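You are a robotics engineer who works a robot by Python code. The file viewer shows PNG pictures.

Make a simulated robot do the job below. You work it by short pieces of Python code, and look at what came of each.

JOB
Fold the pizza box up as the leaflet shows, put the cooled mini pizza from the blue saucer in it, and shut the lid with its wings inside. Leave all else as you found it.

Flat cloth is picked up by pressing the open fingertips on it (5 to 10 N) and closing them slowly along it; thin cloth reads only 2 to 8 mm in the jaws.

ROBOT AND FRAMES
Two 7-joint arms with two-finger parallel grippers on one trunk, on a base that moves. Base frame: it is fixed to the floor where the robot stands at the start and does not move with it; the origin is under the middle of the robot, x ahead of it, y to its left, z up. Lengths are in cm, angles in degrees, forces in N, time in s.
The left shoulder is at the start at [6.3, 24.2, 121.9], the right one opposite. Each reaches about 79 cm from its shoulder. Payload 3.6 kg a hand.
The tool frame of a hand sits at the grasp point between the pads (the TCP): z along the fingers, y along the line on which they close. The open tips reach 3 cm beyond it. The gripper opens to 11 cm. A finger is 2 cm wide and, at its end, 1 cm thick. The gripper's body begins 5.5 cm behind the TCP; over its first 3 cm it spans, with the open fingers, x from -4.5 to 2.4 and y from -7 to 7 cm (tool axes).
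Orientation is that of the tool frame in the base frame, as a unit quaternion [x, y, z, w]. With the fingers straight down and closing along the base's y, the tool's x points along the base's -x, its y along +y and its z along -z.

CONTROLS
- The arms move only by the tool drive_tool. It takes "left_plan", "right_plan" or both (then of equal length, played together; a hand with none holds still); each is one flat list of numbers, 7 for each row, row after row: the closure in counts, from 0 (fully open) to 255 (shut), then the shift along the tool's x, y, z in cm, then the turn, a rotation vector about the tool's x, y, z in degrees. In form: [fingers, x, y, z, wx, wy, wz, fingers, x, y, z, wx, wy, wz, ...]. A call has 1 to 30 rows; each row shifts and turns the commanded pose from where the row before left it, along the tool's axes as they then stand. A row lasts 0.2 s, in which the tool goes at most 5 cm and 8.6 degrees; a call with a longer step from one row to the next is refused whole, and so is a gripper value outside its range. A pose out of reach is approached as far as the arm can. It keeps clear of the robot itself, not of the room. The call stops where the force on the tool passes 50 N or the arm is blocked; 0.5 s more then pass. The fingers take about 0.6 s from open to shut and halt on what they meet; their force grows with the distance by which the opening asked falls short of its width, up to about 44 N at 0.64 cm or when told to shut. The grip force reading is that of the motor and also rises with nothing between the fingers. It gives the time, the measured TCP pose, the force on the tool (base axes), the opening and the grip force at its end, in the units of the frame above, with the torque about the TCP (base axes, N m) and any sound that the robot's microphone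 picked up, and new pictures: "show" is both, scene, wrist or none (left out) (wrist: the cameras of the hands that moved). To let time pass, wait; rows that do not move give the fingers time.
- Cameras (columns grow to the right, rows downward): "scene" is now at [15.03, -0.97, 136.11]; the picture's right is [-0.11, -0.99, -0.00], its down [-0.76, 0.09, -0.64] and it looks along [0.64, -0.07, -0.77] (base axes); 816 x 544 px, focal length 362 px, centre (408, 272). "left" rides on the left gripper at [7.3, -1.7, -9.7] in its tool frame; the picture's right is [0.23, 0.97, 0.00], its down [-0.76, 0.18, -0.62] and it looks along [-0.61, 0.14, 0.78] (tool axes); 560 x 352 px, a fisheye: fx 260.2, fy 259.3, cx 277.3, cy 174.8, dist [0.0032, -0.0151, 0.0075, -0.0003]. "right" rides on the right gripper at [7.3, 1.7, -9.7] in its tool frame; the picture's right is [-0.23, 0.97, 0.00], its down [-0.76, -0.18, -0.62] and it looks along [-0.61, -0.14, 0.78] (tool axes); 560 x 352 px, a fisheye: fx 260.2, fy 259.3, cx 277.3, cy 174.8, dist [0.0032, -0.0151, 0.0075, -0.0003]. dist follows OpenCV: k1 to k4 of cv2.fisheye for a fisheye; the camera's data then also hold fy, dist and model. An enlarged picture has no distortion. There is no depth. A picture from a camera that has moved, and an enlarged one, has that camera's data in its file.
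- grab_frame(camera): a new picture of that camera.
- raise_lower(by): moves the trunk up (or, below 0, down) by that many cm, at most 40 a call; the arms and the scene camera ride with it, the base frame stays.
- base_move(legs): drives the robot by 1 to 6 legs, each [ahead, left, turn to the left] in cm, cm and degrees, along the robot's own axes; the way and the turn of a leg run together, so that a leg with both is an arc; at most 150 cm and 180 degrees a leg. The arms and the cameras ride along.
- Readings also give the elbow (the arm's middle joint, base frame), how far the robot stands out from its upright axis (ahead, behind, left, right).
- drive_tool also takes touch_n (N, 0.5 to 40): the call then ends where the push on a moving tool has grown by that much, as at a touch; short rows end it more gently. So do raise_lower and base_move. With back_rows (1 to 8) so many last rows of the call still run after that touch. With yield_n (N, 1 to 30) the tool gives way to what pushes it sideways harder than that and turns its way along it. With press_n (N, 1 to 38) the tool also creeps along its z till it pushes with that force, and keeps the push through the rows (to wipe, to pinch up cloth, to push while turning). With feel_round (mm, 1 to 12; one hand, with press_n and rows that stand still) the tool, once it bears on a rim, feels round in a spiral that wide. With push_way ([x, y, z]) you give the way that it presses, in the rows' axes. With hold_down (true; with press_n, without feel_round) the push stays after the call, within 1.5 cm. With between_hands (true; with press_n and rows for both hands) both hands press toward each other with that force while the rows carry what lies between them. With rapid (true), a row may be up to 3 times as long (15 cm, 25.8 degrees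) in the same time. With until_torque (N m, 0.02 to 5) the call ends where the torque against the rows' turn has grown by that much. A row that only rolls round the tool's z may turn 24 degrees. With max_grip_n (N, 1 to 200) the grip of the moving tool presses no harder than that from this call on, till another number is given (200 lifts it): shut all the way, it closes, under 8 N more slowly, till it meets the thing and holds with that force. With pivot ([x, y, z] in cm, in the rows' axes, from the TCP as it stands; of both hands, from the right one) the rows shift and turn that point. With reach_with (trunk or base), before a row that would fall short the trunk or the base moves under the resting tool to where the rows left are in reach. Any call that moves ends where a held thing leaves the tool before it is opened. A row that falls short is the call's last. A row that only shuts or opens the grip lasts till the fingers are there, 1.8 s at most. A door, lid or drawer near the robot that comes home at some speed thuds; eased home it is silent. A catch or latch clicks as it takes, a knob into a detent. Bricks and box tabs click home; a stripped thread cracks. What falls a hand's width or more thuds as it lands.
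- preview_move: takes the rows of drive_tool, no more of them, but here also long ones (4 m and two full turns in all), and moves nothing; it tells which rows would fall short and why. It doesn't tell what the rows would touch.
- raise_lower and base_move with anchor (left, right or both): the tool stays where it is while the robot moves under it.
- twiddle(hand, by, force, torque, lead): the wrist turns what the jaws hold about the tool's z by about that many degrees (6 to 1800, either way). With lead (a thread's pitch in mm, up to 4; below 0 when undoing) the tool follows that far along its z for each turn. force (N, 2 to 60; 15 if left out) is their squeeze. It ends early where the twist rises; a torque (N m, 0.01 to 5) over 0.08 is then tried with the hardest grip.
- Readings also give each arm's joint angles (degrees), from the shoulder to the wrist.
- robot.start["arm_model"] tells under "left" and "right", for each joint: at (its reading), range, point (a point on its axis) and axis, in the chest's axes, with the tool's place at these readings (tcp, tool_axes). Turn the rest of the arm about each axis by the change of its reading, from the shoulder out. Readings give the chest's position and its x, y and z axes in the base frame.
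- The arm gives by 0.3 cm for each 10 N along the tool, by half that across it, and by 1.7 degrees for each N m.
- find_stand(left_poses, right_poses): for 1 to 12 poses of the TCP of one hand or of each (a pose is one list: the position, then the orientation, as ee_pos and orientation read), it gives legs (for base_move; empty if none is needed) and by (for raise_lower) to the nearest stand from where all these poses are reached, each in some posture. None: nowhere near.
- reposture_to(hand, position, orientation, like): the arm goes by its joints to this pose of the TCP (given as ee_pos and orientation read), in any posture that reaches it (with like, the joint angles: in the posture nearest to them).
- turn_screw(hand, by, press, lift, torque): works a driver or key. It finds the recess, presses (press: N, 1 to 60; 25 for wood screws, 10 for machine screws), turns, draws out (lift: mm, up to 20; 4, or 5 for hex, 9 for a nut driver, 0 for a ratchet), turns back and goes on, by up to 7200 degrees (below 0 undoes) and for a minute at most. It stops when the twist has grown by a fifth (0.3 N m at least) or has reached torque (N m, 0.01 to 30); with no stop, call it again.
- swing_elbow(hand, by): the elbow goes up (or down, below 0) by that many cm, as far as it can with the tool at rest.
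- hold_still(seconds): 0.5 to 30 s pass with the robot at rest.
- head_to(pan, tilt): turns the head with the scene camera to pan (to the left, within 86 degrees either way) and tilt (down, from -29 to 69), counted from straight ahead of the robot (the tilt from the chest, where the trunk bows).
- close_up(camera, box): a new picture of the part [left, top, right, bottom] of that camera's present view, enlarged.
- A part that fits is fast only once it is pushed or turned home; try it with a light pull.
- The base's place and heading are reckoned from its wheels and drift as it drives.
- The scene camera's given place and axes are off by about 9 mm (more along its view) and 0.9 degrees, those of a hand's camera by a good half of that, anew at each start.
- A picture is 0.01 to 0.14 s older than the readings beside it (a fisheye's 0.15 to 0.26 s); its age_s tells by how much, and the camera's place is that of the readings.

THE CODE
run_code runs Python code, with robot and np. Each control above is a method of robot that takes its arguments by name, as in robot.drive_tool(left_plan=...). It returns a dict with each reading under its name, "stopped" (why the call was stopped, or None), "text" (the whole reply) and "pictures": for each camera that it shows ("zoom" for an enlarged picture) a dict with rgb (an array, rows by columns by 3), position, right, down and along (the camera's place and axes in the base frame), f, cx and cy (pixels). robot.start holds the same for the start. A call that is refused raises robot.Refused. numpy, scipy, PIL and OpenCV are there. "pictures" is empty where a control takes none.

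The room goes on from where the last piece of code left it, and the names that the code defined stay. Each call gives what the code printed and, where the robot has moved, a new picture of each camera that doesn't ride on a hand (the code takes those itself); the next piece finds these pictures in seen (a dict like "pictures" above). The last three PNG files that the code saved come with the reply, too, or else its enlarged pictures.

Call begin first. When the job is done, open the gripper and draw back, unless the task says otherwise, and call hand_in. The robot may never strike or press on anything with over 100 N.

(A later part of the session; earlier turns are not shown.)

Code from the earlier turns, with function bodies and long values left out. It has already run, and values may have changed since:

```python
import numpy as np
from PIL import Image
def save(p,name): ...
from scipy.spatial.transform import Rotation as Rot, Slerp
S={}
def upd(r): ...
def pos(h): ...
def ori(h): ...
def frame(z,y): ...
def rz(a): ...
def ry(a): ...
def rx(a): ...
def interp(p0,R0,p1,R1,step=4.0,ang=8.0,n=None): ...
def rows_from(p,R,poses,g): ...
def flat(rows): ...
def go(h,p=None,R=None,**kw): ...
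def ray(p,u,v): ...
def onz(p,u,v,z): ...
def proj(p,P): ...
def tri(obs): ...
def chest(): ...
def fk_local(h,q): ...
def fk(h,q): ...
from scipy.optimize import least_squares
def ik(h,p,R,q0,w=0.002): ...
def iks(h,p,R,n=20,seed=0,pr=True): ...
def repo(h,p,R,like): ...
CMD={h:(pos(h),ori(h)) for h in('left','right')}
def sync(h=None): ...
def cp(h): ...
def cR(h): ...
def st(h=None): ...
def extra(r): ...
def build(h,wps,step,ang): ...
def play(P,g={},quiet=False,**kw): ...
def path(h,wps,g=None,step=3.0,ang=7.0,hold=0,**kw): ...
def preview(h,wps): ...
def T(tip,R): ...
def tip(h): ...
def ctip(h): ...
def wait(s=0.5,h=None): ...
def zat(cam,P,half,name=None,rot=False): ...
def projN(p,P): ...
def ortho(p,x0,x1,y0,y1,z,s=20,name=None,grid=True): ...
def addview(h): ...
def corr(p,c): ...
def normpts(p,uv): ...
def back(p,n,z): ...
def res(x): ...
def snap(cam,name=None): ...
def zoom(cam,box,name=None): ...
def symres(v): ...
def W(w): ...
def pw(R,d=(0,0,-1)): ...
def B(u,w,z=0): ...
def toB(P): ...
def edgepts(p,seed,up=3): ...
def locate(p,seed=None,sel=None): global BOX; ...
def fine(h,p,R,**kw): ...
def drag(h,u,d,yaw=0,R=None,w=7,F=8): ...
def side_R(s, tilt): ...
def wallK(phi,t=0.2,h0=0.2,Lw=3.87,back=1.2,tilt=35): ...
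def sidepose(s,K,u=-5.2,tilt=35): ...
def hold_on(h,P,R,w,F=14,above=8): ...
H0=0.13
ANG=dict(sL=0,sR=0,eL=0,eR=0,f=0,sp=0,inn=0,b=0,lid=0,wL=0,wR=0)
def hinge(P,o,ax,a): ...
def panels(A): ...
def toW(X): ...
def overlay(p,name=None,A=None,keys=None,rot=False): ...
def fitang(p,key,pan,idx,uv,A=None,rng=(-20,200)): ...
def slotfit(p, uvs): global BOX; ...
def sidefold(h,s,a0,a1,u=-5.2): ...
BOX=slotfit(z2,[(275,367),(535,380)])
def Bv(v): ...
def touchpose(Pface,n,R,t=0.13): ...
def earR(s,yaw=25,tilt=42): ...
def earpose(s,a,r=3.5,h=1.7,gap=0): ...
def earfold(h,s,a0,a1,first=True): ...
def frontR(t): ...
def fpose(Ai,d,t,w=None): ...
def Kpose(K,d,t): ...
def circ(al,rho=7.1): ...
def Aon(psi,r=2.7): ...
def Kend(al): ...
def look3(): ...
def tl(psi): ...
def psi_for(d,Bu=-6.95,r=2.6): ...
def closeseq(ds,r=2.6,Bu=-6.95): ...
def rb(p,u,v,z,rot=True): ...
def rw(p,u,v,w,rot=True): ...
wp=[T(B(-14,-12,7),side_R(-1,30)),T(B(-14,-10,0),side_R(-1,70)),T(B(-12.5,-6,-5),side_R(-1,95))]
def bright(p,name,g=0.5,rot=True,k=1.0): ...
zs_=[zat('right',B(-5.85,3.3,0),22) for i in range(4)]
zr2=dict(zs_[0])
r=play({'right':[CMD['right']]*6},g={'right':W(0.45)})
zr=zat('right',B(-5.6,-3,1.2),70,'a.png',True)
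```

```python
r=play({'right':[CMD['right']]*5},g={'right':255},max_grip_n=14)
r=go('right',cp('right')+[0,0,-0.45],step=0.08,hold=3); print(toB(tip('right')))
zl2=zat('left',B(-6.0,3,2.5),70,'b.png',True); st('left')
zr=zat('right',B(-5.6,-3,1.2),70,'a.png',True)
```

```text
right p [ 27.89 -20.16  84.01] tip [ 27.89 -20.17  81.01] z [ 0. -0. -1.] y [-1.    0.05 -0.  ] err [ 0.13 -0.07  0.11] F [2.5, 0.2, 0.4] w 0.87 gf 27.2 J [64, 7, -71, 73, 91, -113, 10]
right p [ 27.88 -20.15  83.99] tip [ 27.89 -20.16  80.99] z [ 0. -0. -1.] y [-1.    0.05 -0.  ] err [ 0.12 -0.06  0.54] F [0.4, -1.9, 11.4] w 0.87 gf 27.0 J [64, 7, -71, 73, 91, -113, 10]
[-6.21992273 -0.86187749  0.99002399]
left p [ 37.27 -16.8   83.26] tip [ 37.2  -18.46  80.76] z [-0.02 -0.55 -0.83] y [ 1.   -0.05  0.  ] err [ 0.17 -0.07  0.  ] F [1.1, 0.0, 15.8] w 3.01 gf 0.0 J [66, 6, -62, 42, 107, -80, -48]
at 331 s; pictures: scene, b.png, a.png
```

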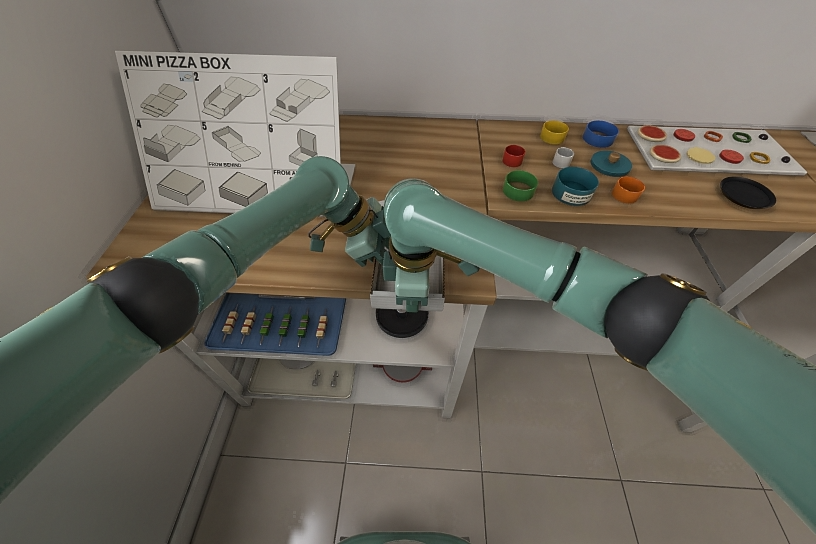

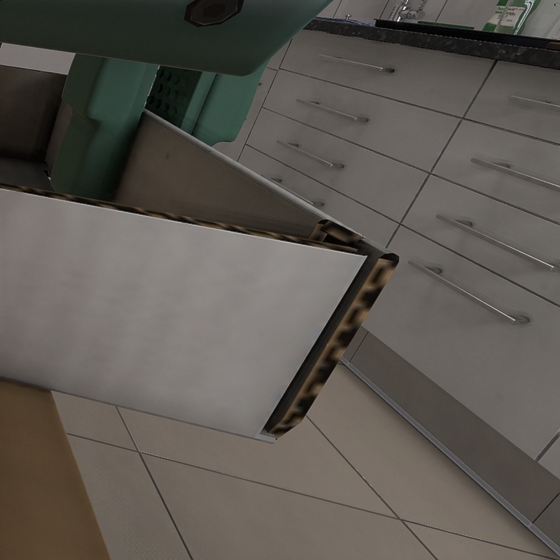

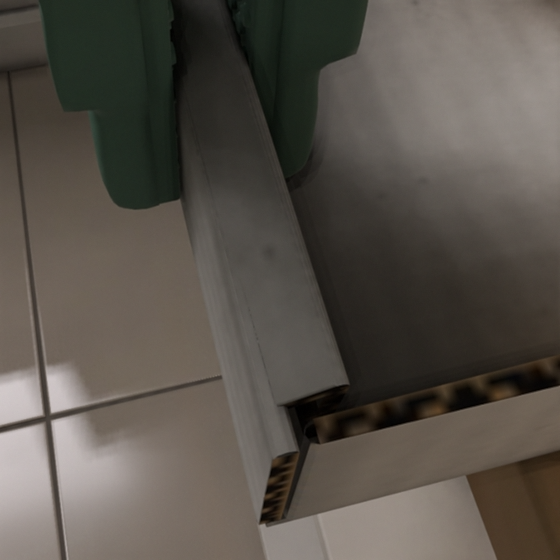

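```python
r=go('right',cp('right')+[0,0,0.45],step=0.15,hold=1,quiet=True)
r=play({'right':[CMD['right']]*5},g={'right':W(2.2)},max_grip_n=200)
go('right',cp('right')+[0,0,5],step=1)
r=path('left',[(cp('left'),None)],hold=3,press_n=26,push_way=pw(cR('left')),hold_down=True)
path('right',[T(B(-6.3,-0.8,6.0),frontR(0))],g=255,hold=3)
fine('right',*T(B(-6.3,-0.8,5.0),frontR(0)))
r=path('right',[T(B(-6.3,-0.8,3.6),frontR(0))],step=0.15,touch_n=3); print(toB(tip('right')))
for F in(10,20,28,35):
    r=path('right',[(cp('right'),None)],hold=6,press_n=F,quiet=True); print(F,toB(tip('right')).round(2),S['right_wrist_force'],toB(tip('left')).round(2))
zl2=zat('left',B(-6.0,3,2.5),70,'b.png',True); st('left')
```

```text
right p [ 27.86 -20.11  83.95] tip [ 27.87 -20.12  80.95] z [ 0. -0. -1.] y [-1.    0.04 -0.  ] err [ 0.1  -0.02  0.05] F [-0.6, -0.1, -0.5] w 2.16 gf 0.1 J [64, 7, -71, 73, 91, -113, 9]
right p [ 27.8  -20.37  89.09] tip [ 27.81 -20.37  86.09] z [ 0. -0. -1.] y [-1.    0.04 -0.  ] err [ 0.04 -0.28  0.19] F [-0.2, -0.5, 0.1] w 2.16 gf 0.0 J [69, 8, -71, 79, 100, -120, 16]
left p [ 37.29 -16.79  83.24] tip [ 37.21 -18.47  80.76] z [-0.03 -0.56 -0.83] y [ 1.   -0.05  0.  ] err [0. 0. 0.] F [-4.4, 3.2, 26.9] w 3.01 gf 0.1 J [66, 6, -62, 41, 107, -80, -49]
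right p [ 27.76 -20.25  89.18] tip [ 27.78 -20.26  86.18] z [ 0.01 -0.   -1.  ] y [-1.    0.04 -0.01] err [-0.05 -0.16  0.18] F [0.8, 0.4, -0.7] w 0.0 gf 34.2 J [69, 8, -71, 78, 100, -120, 16]
right p [ 27.95 -20.02  87.84] tip [ 27.94 -20.03  84.84] z [-0. -0. -1.] y [-1.    0.05  0.  ] err [ 0.14  0.07 -0.16] F [-0.8, 0.1, -0.2] w 0.0 gf 34.5 J [68, 8, -71, 76, 98, -118, 15]
  >> stopped in row 6 (right hand): the force on the tool changed by as much as was asked; the commanded pose now lies on the row's line, as far along as the tool got
right p [ 27.9  -20.07  87.38] tip [ 27.89 -20.08  84.38] z [-0. -0. -1.] y [-1.    0.05  0.  ] err [0. 0. 0.] F [0.4, 0.6, 1.4] w 0.0 gf 33.4 J [68, 7, -71, 76, 97, -117, 14]
[-6.22068831 -0.78139193  4.38002399]
  >> heard: click, click
10 [-6.22 -0.68  4.19] [-0.4, -2.2, 9.8] [3.04 1.15 0.79]
20 [-6.11 -0.83  4.15] [1.0, -1.6, 20.6] [3.03 1.15 0.79]
28 [-6.11 -0.82  4.11] [0.0, -2.9, 27.6] [3.02 1.15 0.79]
35 [-6.22 -0.68  3.99] [-0.8, -3.8, 33.6] [3.01 1.16 0.8 ]
left p [ 37.28 -16.89  83.28] tip [ 37.21 -18.57  80.8 ] z [-0.02 -0.56 -0.83] y [ 1.   -0.05  0.01] err [-0.01 -0.1   0.04] F [0.8, 2.5, 27.1] w 3.01 gf 0.1 J [66, 6, -61, 40, 107, -80, -50]
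at 346 s; pictures: scene, b.png
```

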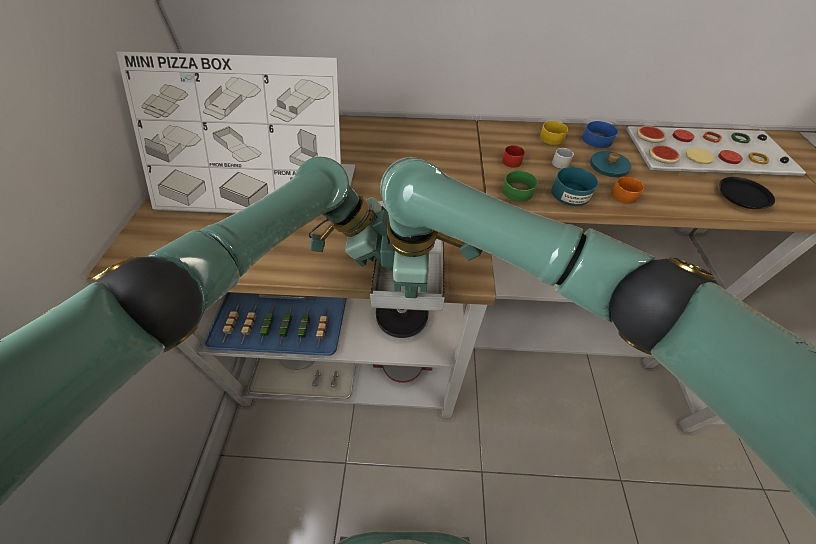

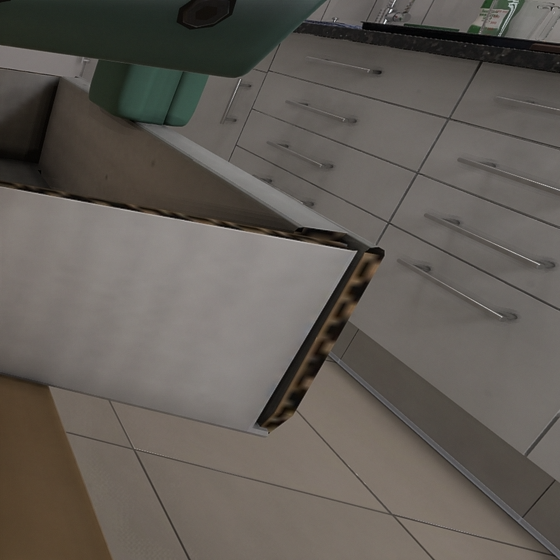

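```python
go('right',cp('right')+[0,0,6],step=1); sync('right')
go('right',*T(B(-4,-20,10),side_R(-1,25)))
go('left',cp('left')+[0,0.3,8],step=1.5); sync('left')
go('left',*T(B(-4,16,11),side_R(1,15)))
r=upd(robot.base_move(legs=[[12,0,0]])); extra(r); sync(); print(S['robot x, y, heading'],S['chest position']); st()
r=upd(robot.head_to(pan=0,tilt=55))
z=zat('scene',B(6,0),120,'a.png')
locate(z,seed=B(16,0,0.25),sel=lambda T_:T_[:,0]>7)
ANG.update(sL=90,sR=90,eL=90,eR=90,f=90,sp=90,inn=90)
overlay(z,'b.png');
ps=snap('scene'); ortho(ps,40,80,-60,-20,80,14,'c.png');
```

```text
right p [ 28.01 -20.18  91.51] tip [ 28.   -20.18  88.51] z [-0. -0. -1.] y [-1.    0.05  0.  ] err [ 0.13 -0.19 -1.48] F [-0.3, 0.6, -0.1] w 0.0 gf 34.3 J [72, 8, -72, 79, 105, -122, 19]
right p [ 29.12 -40.48  92.54] tip [ 29.19 -39.21  89.82] z [ 0.02  0.42 -0.91] y [-1.    0.04 -0.  ] err [-0.02  0.17 -0.18] F [0.6, -0.4, 1.3] w 0.0 gf 33.8 J [55, 42, -45, 93, 113, -105, -18]
left p [ 37.09 -16.75  89.76] tip [ 37.   -18.39  87.25] z [-0.03 -0.55 -0.84] y [ 1.   -0.05 -0.01] err [-0.2  -0.26 -1.48] F [0.6, -0.1, -0.8] w 3.01 gf 0.1 J [70, 12, -62, 55, 109, -87, -35]
left p [30.76 -2.48 94.09] tip [30.75 -3.25 91.19] z [-0.   -0.26 -0.97] y [ 1.   -0.05  0.01] err [-0.18  0.16  0.19] F [1.2, 0.2, 0.2] w 3.01 gf 0.1 J [75, 38, -70, 90, 113, -101, -13]
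[-10.03, -18.78, -0.3] [-5.27, -18.7, 120.31]
left p [42.62 -2.43 94.12] tip [42.61 -3.19 91.22] z [-0.   -0.25 -0.97] y [ 1.   -0.05  0.01] err [0. 0. 0.] F [-0.4, 0.3, 1.1] w 3.01 gf 0.0 J [75, 37, -70, 90, 114, -102, -13]
right p [ 41.25 -40.23  92.47] tip [ 41.3  -38.97  89.75] z [ 0.02  0.42 -0.91] y [-1.    0.04  0.  ] err [0. 0. 0.] F [-0.6, -0.2, -0.3] w 0.0 gf 34.1 J [55, 42, -46, 92, 112, -105, -18]
BOX [ 34.14 -19.6   -2.82] inliers 0.42 1044
at 357 s; pictures: scene, a.png, b.png, c.png
```

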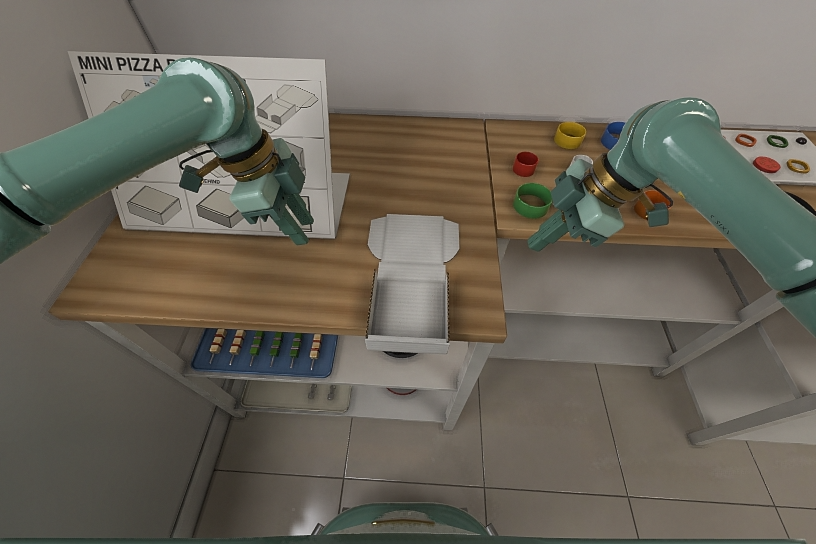

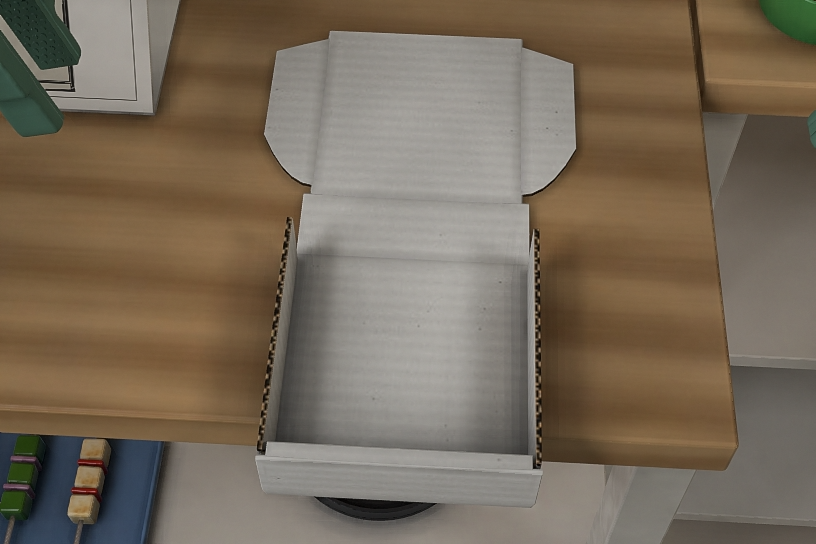

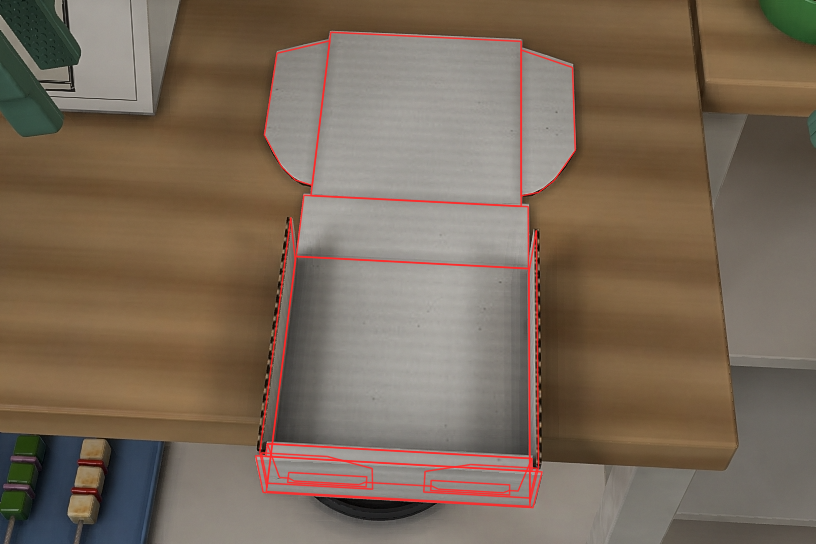

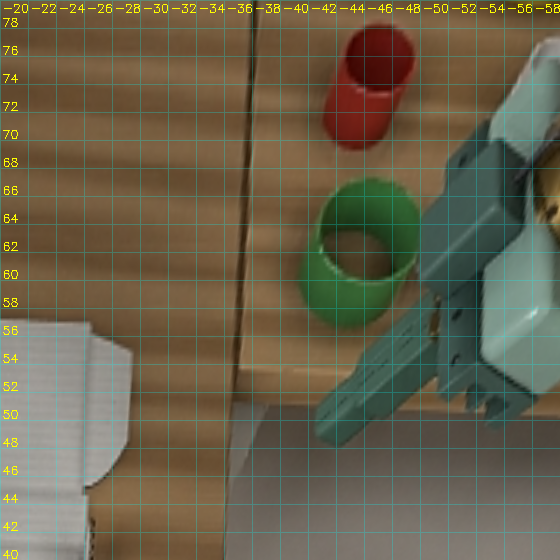

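```python
RL=side_R(1,0)
path('left',[T(B(-6.25,0.5,9),RL)],g=W(3),hold=2)
fine('left',*T(B(-6.25,0.5,5.5),RL))
go('left',*T(B(-6.25,0.5,1.4),RL),step=0.5,touch_n=4,hold=1)
fine('left',*T(B(-6.25,0.5,1.3),RL))
r=play({'left':[CMD['left']]*6},g={'left':255},max_grip_n=18)
print(toB(tip('left')))
GRIPB=toB(tip('left'))
BOX0=BOX.copy()
go('left',cp('left')+[0,0,6],step=0.6,hold=2)
BOX=np.array([38.5,-18.0,-2.8])
go('left',*T(B(GRIPB[0],GRIPB[1],GRIPB[2]+6),RL),step=0.8,hold=2)
z=zat('scene',B(6,0,4),130,'a.png')
p=snap('right'); Image.fromarray(np.ascontiguousarray(p['rgb'][::-1,::-1])).save('b.png')
```

```text
left p [ 28.02 -18.85  92.18] tip [ 28.02 -18.85  89.18] z [ 0.  0. -1.] y [ 1.   -0.05  0.  ] err [ 0.1  -0.06  0.18] F [-0.1, 0.2, 0.9] w 3.01 gf 0.1 J [83, 14, -91, 107, 110, -109, 35]
left p [ 27.84 -18.69  88.31] tip [ 27.84 -18.69  85.31] z [-0. -0. -1.] y [ 1.   -0.05 -0.  ] err [-0.08  0.1  -0.19] F [0.2, 0.9, 0.5] w 3.01 gf 0.0 J [77, 14, -92, 105, 103, -107, 33]
left p [ 27.74 -18.77  84.19] tip [ 27.74 -18.77  81.19] z [-0. -0. -1.] y [ 1.   -0.05 -0.  ] err [-0.18  0.02 -0.21] F [0.4, -0.3, -0.4] w 3.01 gf 0.1 J [72, 14, -93, 101, 96, -104, 29]
left p [ 28.08 -18.67  84.32] tip [ 28.08 -18.67  81.32] z [-0. -0. -1.] y [ 1.   -0.05 -0.  ] err [0.16 0.12 0.02] F [0.5, 0.2, 0.8] w 3.01 gf 0.1 J [72, 14, -93, 101, 97, -104, 28]
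left p [ 28.07 -18.68  84.37] tip [ 28.08 -18.68  81.37] z [ 0. -0. -1.] y [ 1.   -0.05  0.  ] err [0.15 0.11 0.07] F [-0.4, 0.5, -0.4] w 0.9 gf 17.8 J [72, 14, -93, 101, 96, -104, 29]
[-6.09711676  0.62225518  1.370012  ]
left p [ 27.95 -18.71  90.31] tip [ 27.95 -18.71  87.31] z [ 0. -0. -1.] y [ 1.   -0.05  0.  ] err [0.03 0.08 0.01] F [-0.1, 0.3, -0.2] w 0.9 gf 17.7 J [80, 14, -91, 106, 107, -109, 35]
left p [ 32.61 -16.83  90.47] tip [ 32.62 -16.83  87.47] z [ 0. -0. -1.] y [ 1.   -0.05  0.  ] err [0.17 0.25 0.1 ] F [0.5, -0.1, -0.3] w 0.9 gf 17.7 J [80, 16, -88, 99, 107, -108, 25]
at 371 s; pictures: scene, a.png, b.png
```

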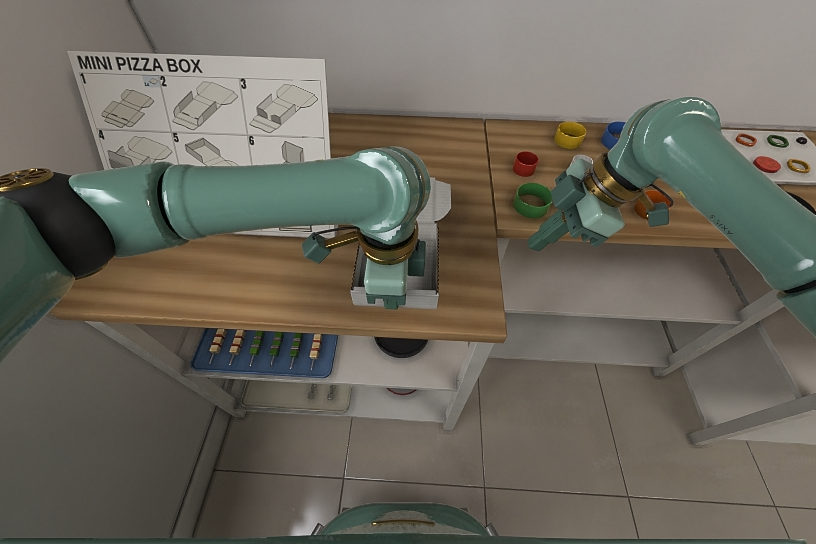

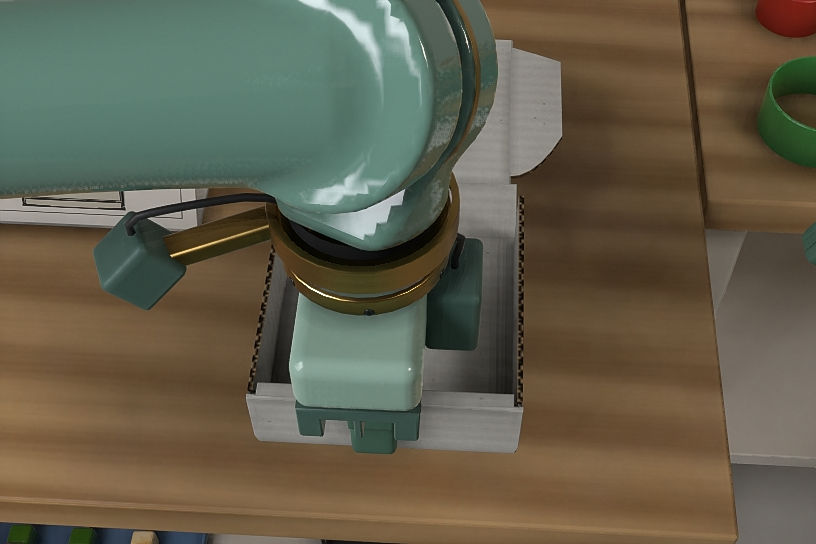

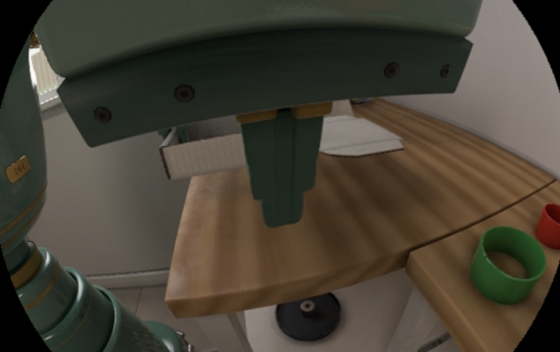

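```python
BOX=BOX+[0.17,0.25,0]
X,e=tri([(z,561,62),(p,560-402,352-148)]);print(toB(X),e)
def lidframe(tb,tl_):
    a=np.radians(tb);b=np.radians(tb+tl_)
    return np.array([6.55+4*np.cos(a),0,H0+4*np.sin(a)]),np.array([np.cos(b),0,np.sin(b)]),np.array([-np.sin(b),0,np.cos(b)])
def liftpose(tb,tl_,up=6.0,off=1.35,tilt=48):
    o,a,n=lidframe(tb,tl_);P=o+up*a-off*n
    # keep the tip's upper face near the lid at small angles
    return T(B(P[0],-6.2,max(P[2]-0.7*max(0,np.cos(np.radians(tb+tl_))),1.25)),side_R(-1,tilt))
def natural(tb,up=6.0):
    # lid crease angle that goes with a back angle when pushed at `up`
    M=tb if tb<14.5 else 14.5+0.225*(tb-14.5)
    t=0
    for i in range(5):
        m=M*up/(up+4*np.cos(np.radians(t)))*12.2/11.4; t=m if m<14.5 else 14.5+(m-14.5)/0.225
    return t
for tb in(10,20,40,60,75,80,90): print(tb,round(natural(tb)),toB(liftpose(tb,natural(tb))[0]).round(1))
wp=[T(B(16,-13,4),side_R(-1,45)),T(B(16.5,-11,1.3),side_R(-1,45)),T(B(16.5,-6.2,1.25),side_R(-1,45))]+[liftpose(tb,natural(tb)) for tb in(20,40,60,80)]
preview('right',wp)
```

```text
[20.74133606 -8.63646294  6.46626594] [0.08954882524993935, 0.08954882524993958]
10 6 [16.6 -8.4  3.3]
20 10 [16.2 -8.4  4.7]
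40 13 [14.3 -8.4  8.3]
60 23 [10.6 -8.4 11.3]
75 37 [ 6.6 -8.4 12.1]
80 44 [ 5.1 -8.4 11.8]
90 61 [ 2.  -8.4 10.3]
right hand would fall short: row 2, 3, 4 (row 2: the arm is stretched; short by 3.4 cm and 0.0 degrees; another posture of the arm reaches the last pose; with reach_with the robot looks for a place from which the rows are in reach)
at 371 s; pictures: scene
```

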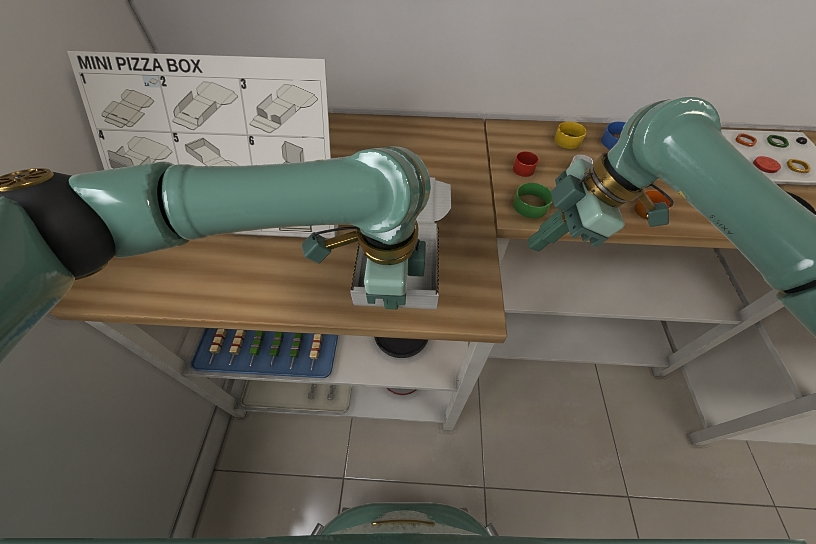

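```python
def RRy(yaw,tilt=45): return rz(-yaw)*side_R(-1,tilt)
def liftpose(tb,tl_,up=6.0,off=1.35,tilt=46):
    o,a,n=lidframe(tb,tl_);P=o+up*a-off*n
    return T(B(P[0],-6.2,max(P[2]-0.7*max(0,np.cos(np.radians(tb+tl_))),1.25)),RRy(max(0,28*(1-tb/60)),tilt))
wp=[T(B(13,-13,4),RRy(28)),T(B(14.5,-11,1.3),RRy(28)),T(B(16.8,-6.2,1.25),RRy(28))]+[liftpose(tb,natural(tb)) for tb in(20,40,60,80)]
preview('right',wp)
for P,R in wp:
    q,e=ik('right',P,R,np.array(S['right_joint angles']));print(q.round(),round(e,2),(P+R.apply([7.3,1.7,-9.7])).round(1))
```

```text
every row is in reach
[ 46.  27. -39.  77.  88. -69. -21.] 0.0 [ 42.3 -42.6  87.8]
[ 48.  23. -41.  67.  87. -64. -27.] 0.0 [ 43.9 -40.7  85.1]
[ 54.  15. -45.  56.  86. -60. -29.] 0.0 [ 46.4 -36.   85.1]
[ 57.  14. -43.  52.  96. -68. -40.] 0.0 [ 47.7 -37.3  86.3]
[ 59.  16. -42.  56. 103. -80. -40.] 0.0 [ 48.  -38.2  89.8]
[ 58.  19. -41.  65. 109. -91. -36.] 0.0 [ 46.6 -38.6  92.9]
[ 50.  25. -41.  85. 107. -89. -27.] 0.0 [ 41.  -38.3  93.4]
at 371 s; pictures: scene
```

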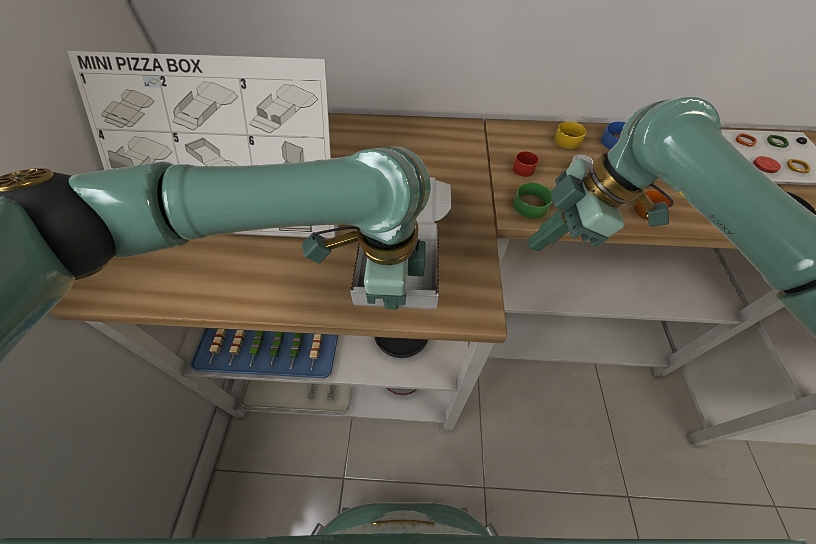

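```python
path('right',wp[:1],g=255,hold=1)
fine('right',*T(B(14.5,-11,1.8),RRy(28)),step=1)
go('right',*T(B(16.8,-6.2,1.5),RRy(28)),step=0.8,hold=2)
go('left',cp('left')+[0,0,-5.3],step=0.5,hold=1)
go('left',cp('left')+[0,0,-1.2],step=0.15,touch_n=3)
print(toB(tip('left')))
z=zat('scene',B(6,0,4),130,'a.png')
p=snap('right'); Image.fromarray(np.ascontiguousarray(p['rgb'][::-1,::-1])).save('b.png')
p=snap('left'); Image.fromarray(np.ascontiguousarray(p['rgb'][::-1,::-1])).save('c.png')
```

```text
right p [ 49.75 -33.28  86.27] tip [ 50.85 -31.46  84.15] z [ 0.37  0.61 -0.71] y [-0.86  0.51 -0.01] err [-0.18 -0.09  0.15] F [-0.2, 0.3, 0.4] w 0.0 gf 34.1 J [45, 27, -37, 78, 87, -70, -20]
right p [ 51.56 -31.33  83.97] tip [ 52.65 -29.52  81.85] z [ 0.36  0.6  -0.71] y [-0.86  0.51 -0.  ] err [ 0.03 -0.06  0.05] F [0.6, 0.0, 0.1] w 0.0 gf 33.8 J [47, 21, -38, 68, 85, -67, -26]
right p [ 54.1  -26.61  83.65] tip [ 55.19 -24.8   81.52] z [ 0.36  0.6  -0.71] y [-0.86  0.51 -0.  ] err [ 0.04 -0.02  0.03] F [-0.5, -0.6, 0.1] w 0.0 gf 33.5 J [53, 12, -39, 56, 82, -64, -29]
left p [ 32.35 -16.9   85.17] tip [ 32.39 -16.92  82.17] z [ 0.01 -0.01 -1.  ] y [ 1.   -0.04  0.01] err [-0.09  0.18  0.1 ] F [-0.7, 1.2, 1.5] w 0.96 gf 18.9 J [73, 16, -90, 96, 98, -104, 21]
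  >> stopped in row 8 (left hand): the force on the tool changed by as much as was asked; the commanded pose now lies on the row's line, as far along as the tool got
left p [ 32.47 -17.13  84.41] tip [ 32.51 -17.15  81.41] z [ 0.01 -0.01 -1.  ] y [ 1.   -0.04  0.01] err [0. 0. 0.] F [-0.3, 2.2, 0.4] w 0.96 gf 19.0 J [72, 15, -90, 94, 97, -103, 20]
[-6.1840626   0.29631123  1.41031841]
at 382 s; pictures: scene, a.png, b.png, c.png
```

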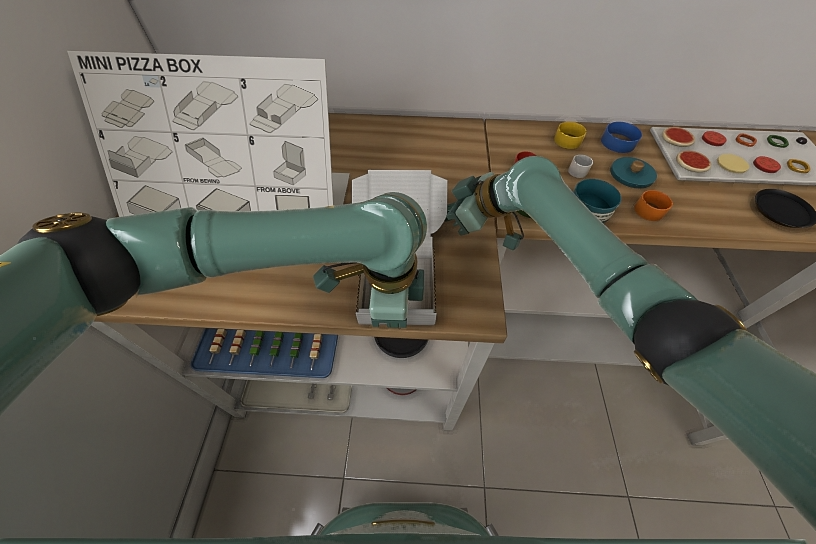

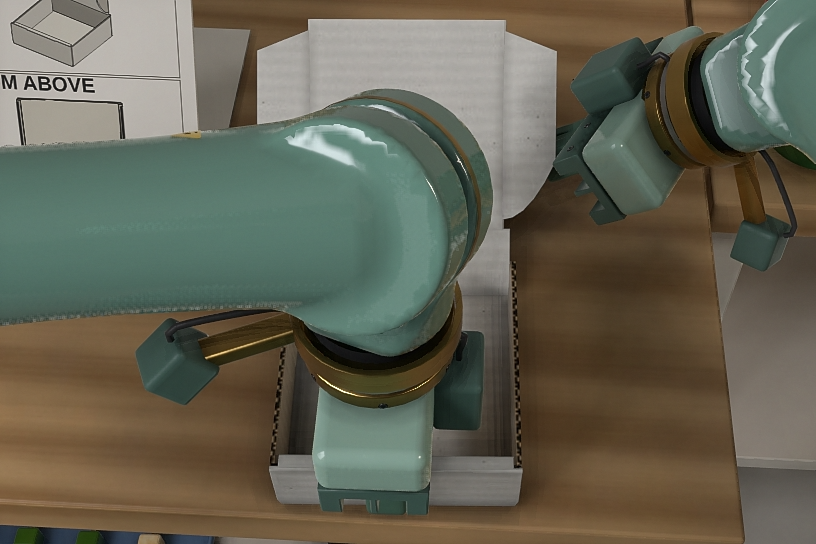

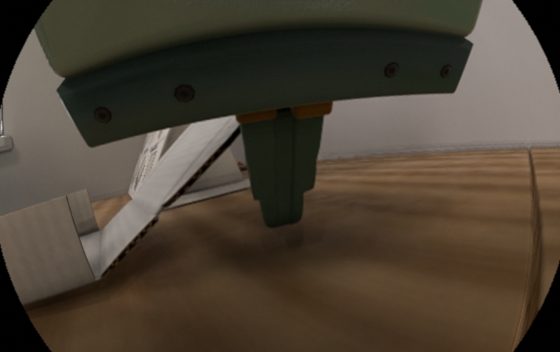

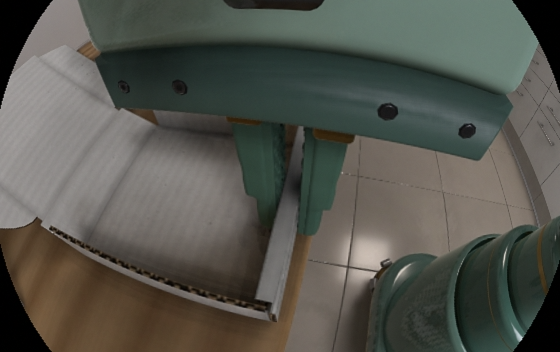

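```python
def liftpose(tb,tl_,up=6.8,off=1.5,tilt=50):
    o,a,n=lidframe(tb,tl_);P=o+up*a-off*n
    b=np.radians(tb+tl_)
    return T(B(P[0],-6.2,max(P[2]-2.2*np.clip(np.cos(b)+0.3,0,1),1.5)),RRy(max(0,28*(1-(tb-15)/35)),tilt))
poses=[liftpose(tb,natural(tb,6.8)) for tb in np.arange(18,61,2.5)]
preview('right',poses[::4])
path('right',poses[:1],step=0.5,quiet=True)
play({'right':poses+[poses[-1]]*2})
z=zat('scene',B(6,0,6),130,'a.png')
p=snap('right'); Image.fromarray(np.ascontiguousarray(p['rgb'][::-1,::-1])).save('b.png')
p=snap('left'); Image.fromarray(np.ascontiguousarray(p['rgb'][::-1,::-1])).save('c.png'); st('left')
```

```text
every row is in reach
right p [ 48.51 -26.55  91.38] tip [ 48.65 -24.26  89.45] z [ 0.05  0.76 -0.64] y [-1.    0.05 -0.01] err [ 0.04  0.19 -0.19] F [1.2, 0.3, -0.5] w 0.0 gf 34.2 J [55, 18, -36, 66, 109, -92, -38]
left p [ 32.51 -17.17  84.39] tip [ 32.51 -17.16  81.39] z [ 0.  0. -1.] y [ 1.   -0.05  0.  ] err [ 0.04 -0.04 -0.02] F [-1.4, -0.1, -1.1] w 0.91 gf 17.9 J [73, 15, -90, 94, 98, -103, 19]
at 387 s; pictures: scene, a.png, b.png, c.png
```

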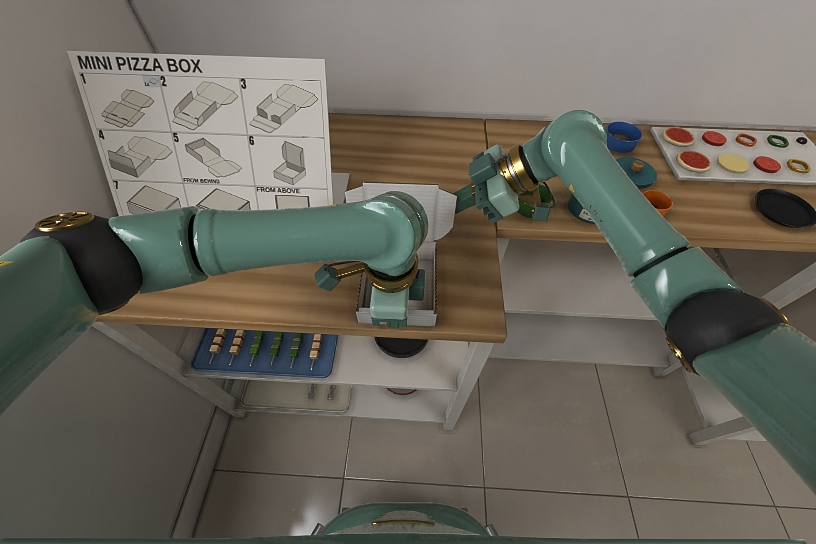

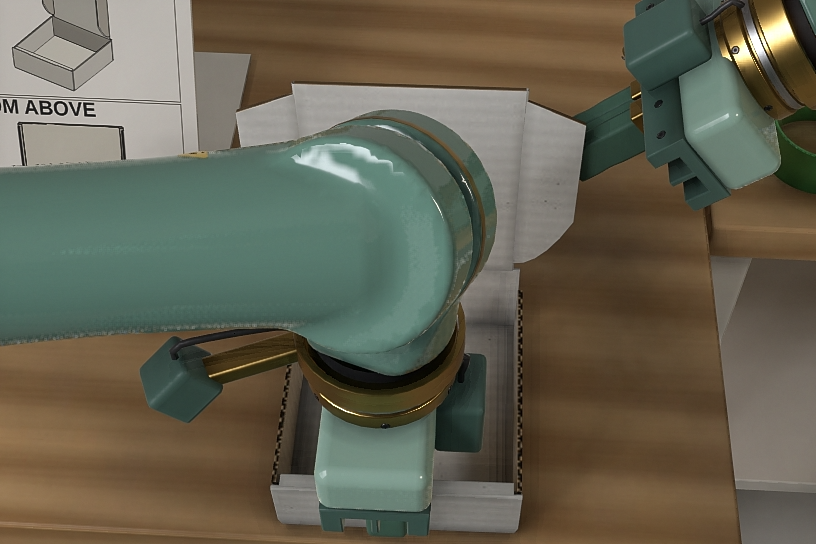

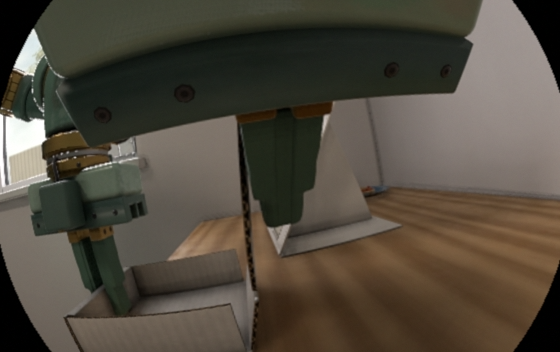

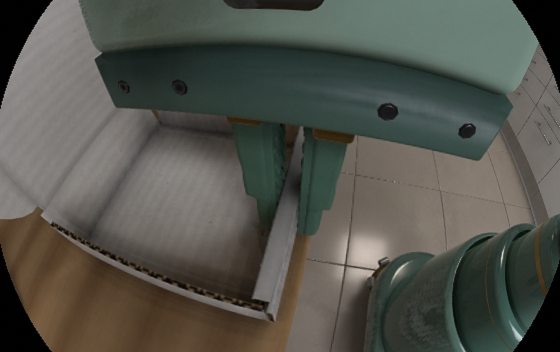

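```python
def fitbox(p,obs,keys,A=None,pose=True,pr=True):
    """obs: list of (picture or None, panel, idx, u, v)"""
    global BOX
    A=dict(A or ANG);B0=BOX.copy()
    def f(x):
        global BOX
        if pose: BOX=x[-3:]
        for i,k in enumerate(keys): A[k]=x[i]
        Pn=panels(A)
        return np.concatenate([projN(q or p,toW(Pn[k][i:i+1]))[0]-[u,v] for q,k,i,u,v in obs])
    x0=np.r_[[A[k] for k in keys],B0 if pose else []]
    s=least_squares(f,x0);f(s.x)
    if pr: print({k:round(float(A[k]),1) for k in keys},BOX.round(2),np.abs(s.fun).max().round(1))
    return A
ANG.update(b=70,lid=10,sL=88,sR=88)
ANG=fitbox(z,[(None,'f',2,271,487),(None,'f',3,522,493),(None,'f',1,278,522),(None,'f',0,518,531),(None,'sR',2,520,291),(None,'b',3,519,270),(None,'lid',3,528,90),(None,'lid',2,292,84),(None,'wR',4,586,126),(None,'wL',4,237,111)],['b','lid','wR','wL'])
overlay(z,'a.png');
```

```text
{'b': 70.0, 'lid': 13.5, 'wR': 2.3, 'wL': -3.5} [ 38.96 -17.76  -1.61] 2.5
at 387 s; pictures: a.png
```

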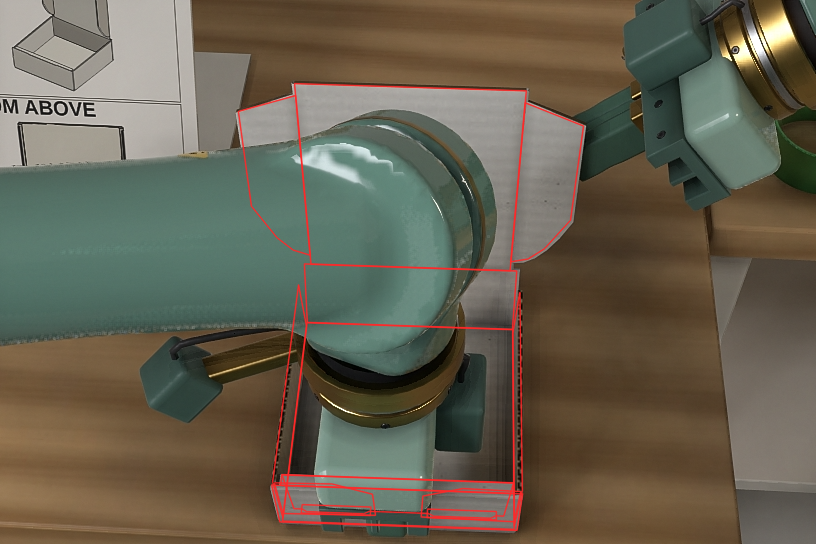

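```python
def lp2(tb,tl_,up=6.5,off=1.3):
    o,a,n=lidframe(tb,tl_);P=o+up*a-off*n
    return T(B(P[0],-6.2,P[2]-0.5),RRy(0,50))
poses=[lp2(tb,tl_) for tb,tl_ in zip(np.linspace(71,90,12),np.linspace(14,25,12))]
play({'right':poses+[poses[-1]]*5})
z1=zat('scene',B(6,0,6),130,'a.png')
p=snap('right'); Image.fromarray(np.ascontiguousarray(p['rgb'][::-1,::-1])).save('b.png')
back_=[lp2(tb,tl_) for tb,tl_ in zip(np.linspace(88,52,12),np.linspace(24,0,12))]
play({'right':back_+[back_[-1]]*3})
z2=zat('scene',B(6,0,6),130,'c.png')
```

```text
right p [ 43.97 -26.36  91.96] tip [ 44.05 -24.07  90.03] z [ 0.03  0.76 -0.64] y [-1.    0.03 -0.01] err [ 0.27  0.04 -0.04] F [2.5, 0.6, -1.4] w 0.0 gf 33.8 J [48, 23, -36, 82, 109, -91, -32]
right p [ 53.   -26.52  89.01] tip [ 53.08 -24.22  87.09] z [ 0.03  0.77 -0.64] y [-1.    0.03 -0.01] err [ 0.24  0.13 -0.02] F [-0.4, -0.3, 0.6] w 0.0 gf 33.7 J [65, 8, -34, 36, 109, -92, -56]
at 394 s; pictures: scene, a.png, b.png, c.png
```

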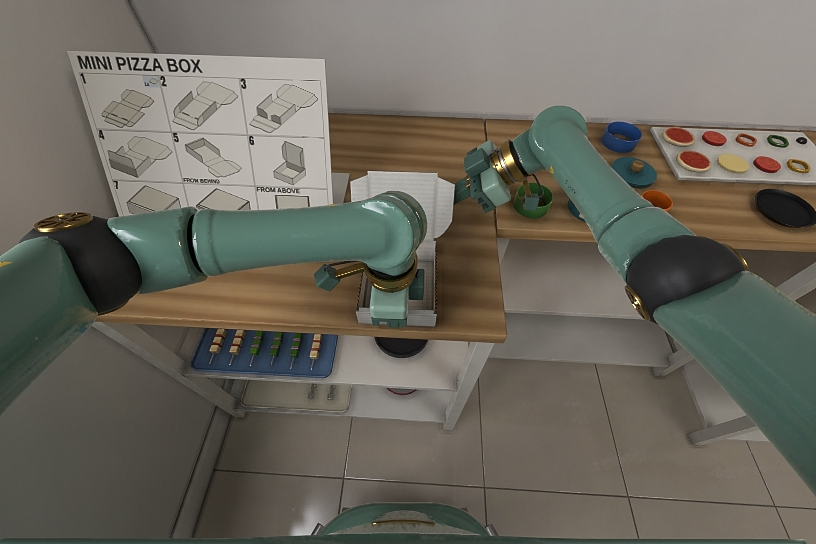

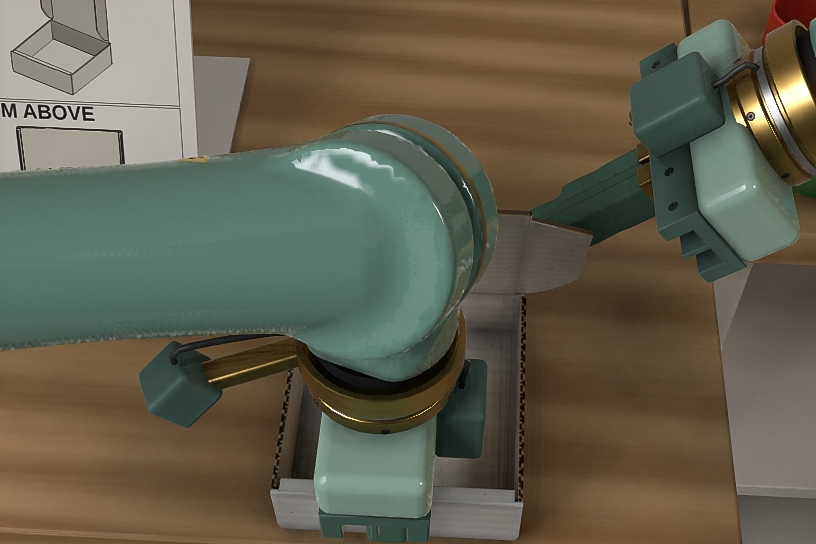

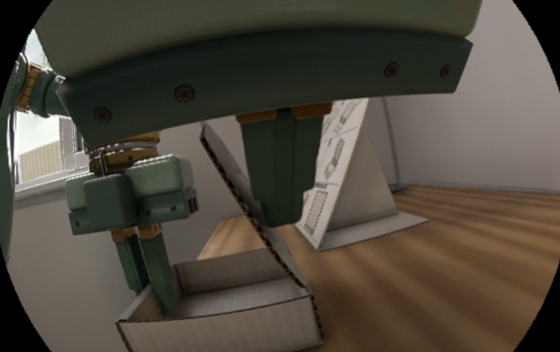

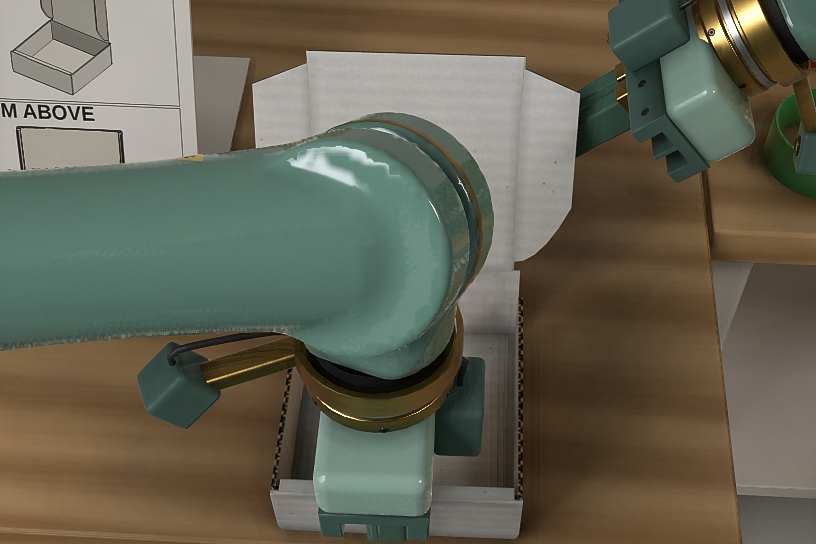

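```python
ANG.update(wL=0,wR=0)
ANG=fitbox(z2,[(None,'f',2,271,490),(None,'f',3,523,498),(None,'f',1,277,528),(None,'f',0,519,538),(None,'sR',2,521,297),(None,'b',3,519,272),(None,'lid',3,526,57),(None,'lid',2,307,51),(None,'wR',4,578,93),(None,'wL',4,252,84),(None,'wR',3,571,208)],['b','lid','wR','wL'])
overlay(z2,'a.png')
A1=fitbox(z1,[(None,'b',3,524,294),(None,'lid',3,531,213),(None,'wR',4,592,231),(None,'wR',3,583,275)],['b','lid','wR'],A=dict(ANG,b=88,lid=25),pose=False)
```

```text
{'b': 64.2, 'lid': -1.2, 'wR': -2.7, 'wL': -1.8} [ 38.95 -17.8   -1.84] 2.4
{'b': 92.8, 'lid': 18.2, 'wR': 1.1} [ 38.95 -17.8   -1.84] 8.6
at 394 s; pictures: a.png
```

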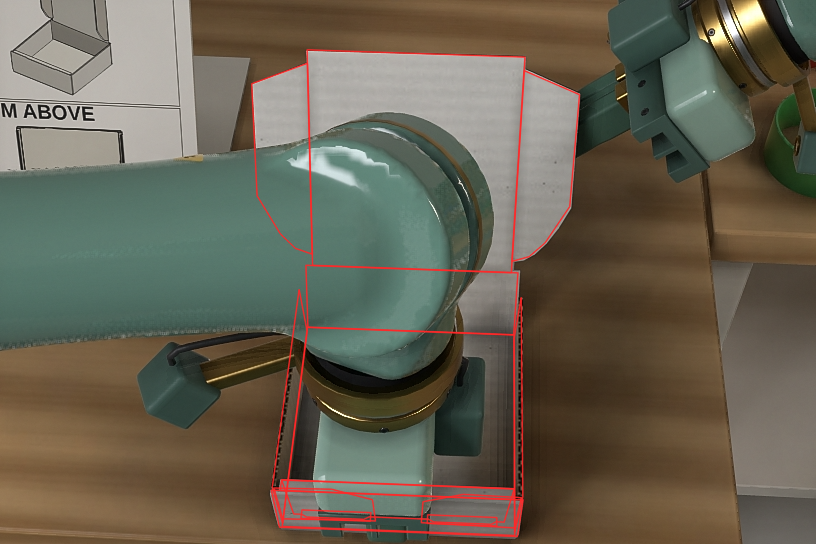

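```python
path('right',[T(B(14,-13,8),RRy(0,45)),T(B(8,-16,17),side_R(-1,10))],hold=1)
play({'left':[CMD['left']]*4},g={'left':W(3)},max_grip_n=200,quiet=True)
go('left',cp('left')+[0,0,6],step=1,quiet=True); sync('left')
hold_on('left',B(-2.2,1.2,0),side_R(1,33),1.8,F=15,above=7)
def wingpose(s,tb,tl_,aw,up=7.6,dep=2.05,shift=0.0):
    """pinch on wing s from the lid's free end; tool x along the wing outward"""
    o,a,n=lidframe(tb,tl_);r=np.radians(aw)
    d=np.array([0,s,0])*np.cos(r)+n*np.sin(r)
    zt=Bv(-a);xt=Bv(d);R=Rot.from_matrix(np.c_[xt,np.cross(zt,xt),zt])
    nn=-np.array([0,s,0])*np.sin(r)+n*np.cos(r)
    P=o+up*a+np.array([0,s*5.7,0])+dep*d+shift*nn
    return T(B(*P),R)
s=-1
Rw=wingpose(s,77,13,0)[1]
wp=[T(B(11,-7.75,17),Rw),T(B(11,-7.75,11.6),Rw),wingpose(s,77,13,0),wingpose(s,77,13,45),wingpose(s,77,13,92)]
preview('right',wp)
for P,R in wp:
    q,e=ik('right',P,R,np.array(S['right_joint angles']));print(q.round(),round(e,2),toB(P+R.apply([7.3,1.7,-9.7])).round(1))
z2=zat('scene',B(6,0,6),130,'c.png')
```

```text
right p [ 46.5  -34.53  99.92] tip [ 46.53 -33.99  96.97] z [ 0.01  0.18 -0.98] y [-1.    0.04 -0.  ] err [ 0.08  0.04 -0.03] F [-0.1, 0.2, -0.5] w 0.0 gf 34.3 J [76, 27, -56, 80, 117, -125, 1]
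  >> stopped in row 4 (left hand): the force on the tool changed by as much as was asked; the commanded pose now lies on the row's line, as far along as the tool got
left p [ 36.83 -14.94  83.26] tip [ 36.78 -16.6   80.76] z [-0.02 -0.55 -0.83] y [ 1.   -0.03  0.  ] err [0. 0. 0.] F [-0.6, 2.3, 15.1] w 1.83 gf 0.0 J [56, 28, -68, 90, 96, -74, -22]
every row is in reach
[  84.    6.  -63.   56.  110. -128.    1.] 0.0 [  9.3 -15.   29.7]
[  79.    5.  -64.   54.  102. -120.   -5.] 0.0 [  9.3 -15.   24.3]
[  76.   11.  -65.   69.  106. -125.    6.] 0.0 [  5.7 -15.   24.3]
[  78.   13.  -71.   73.  109. -121.   54.] 0.0 [ -0.4 -11.1  24.3]
[  82.   12.  -77.   73.  111. -115.  101.] 0.0 [-1.8 -3.7 24.3]
at 404 s; pictures: scene, c.png
```

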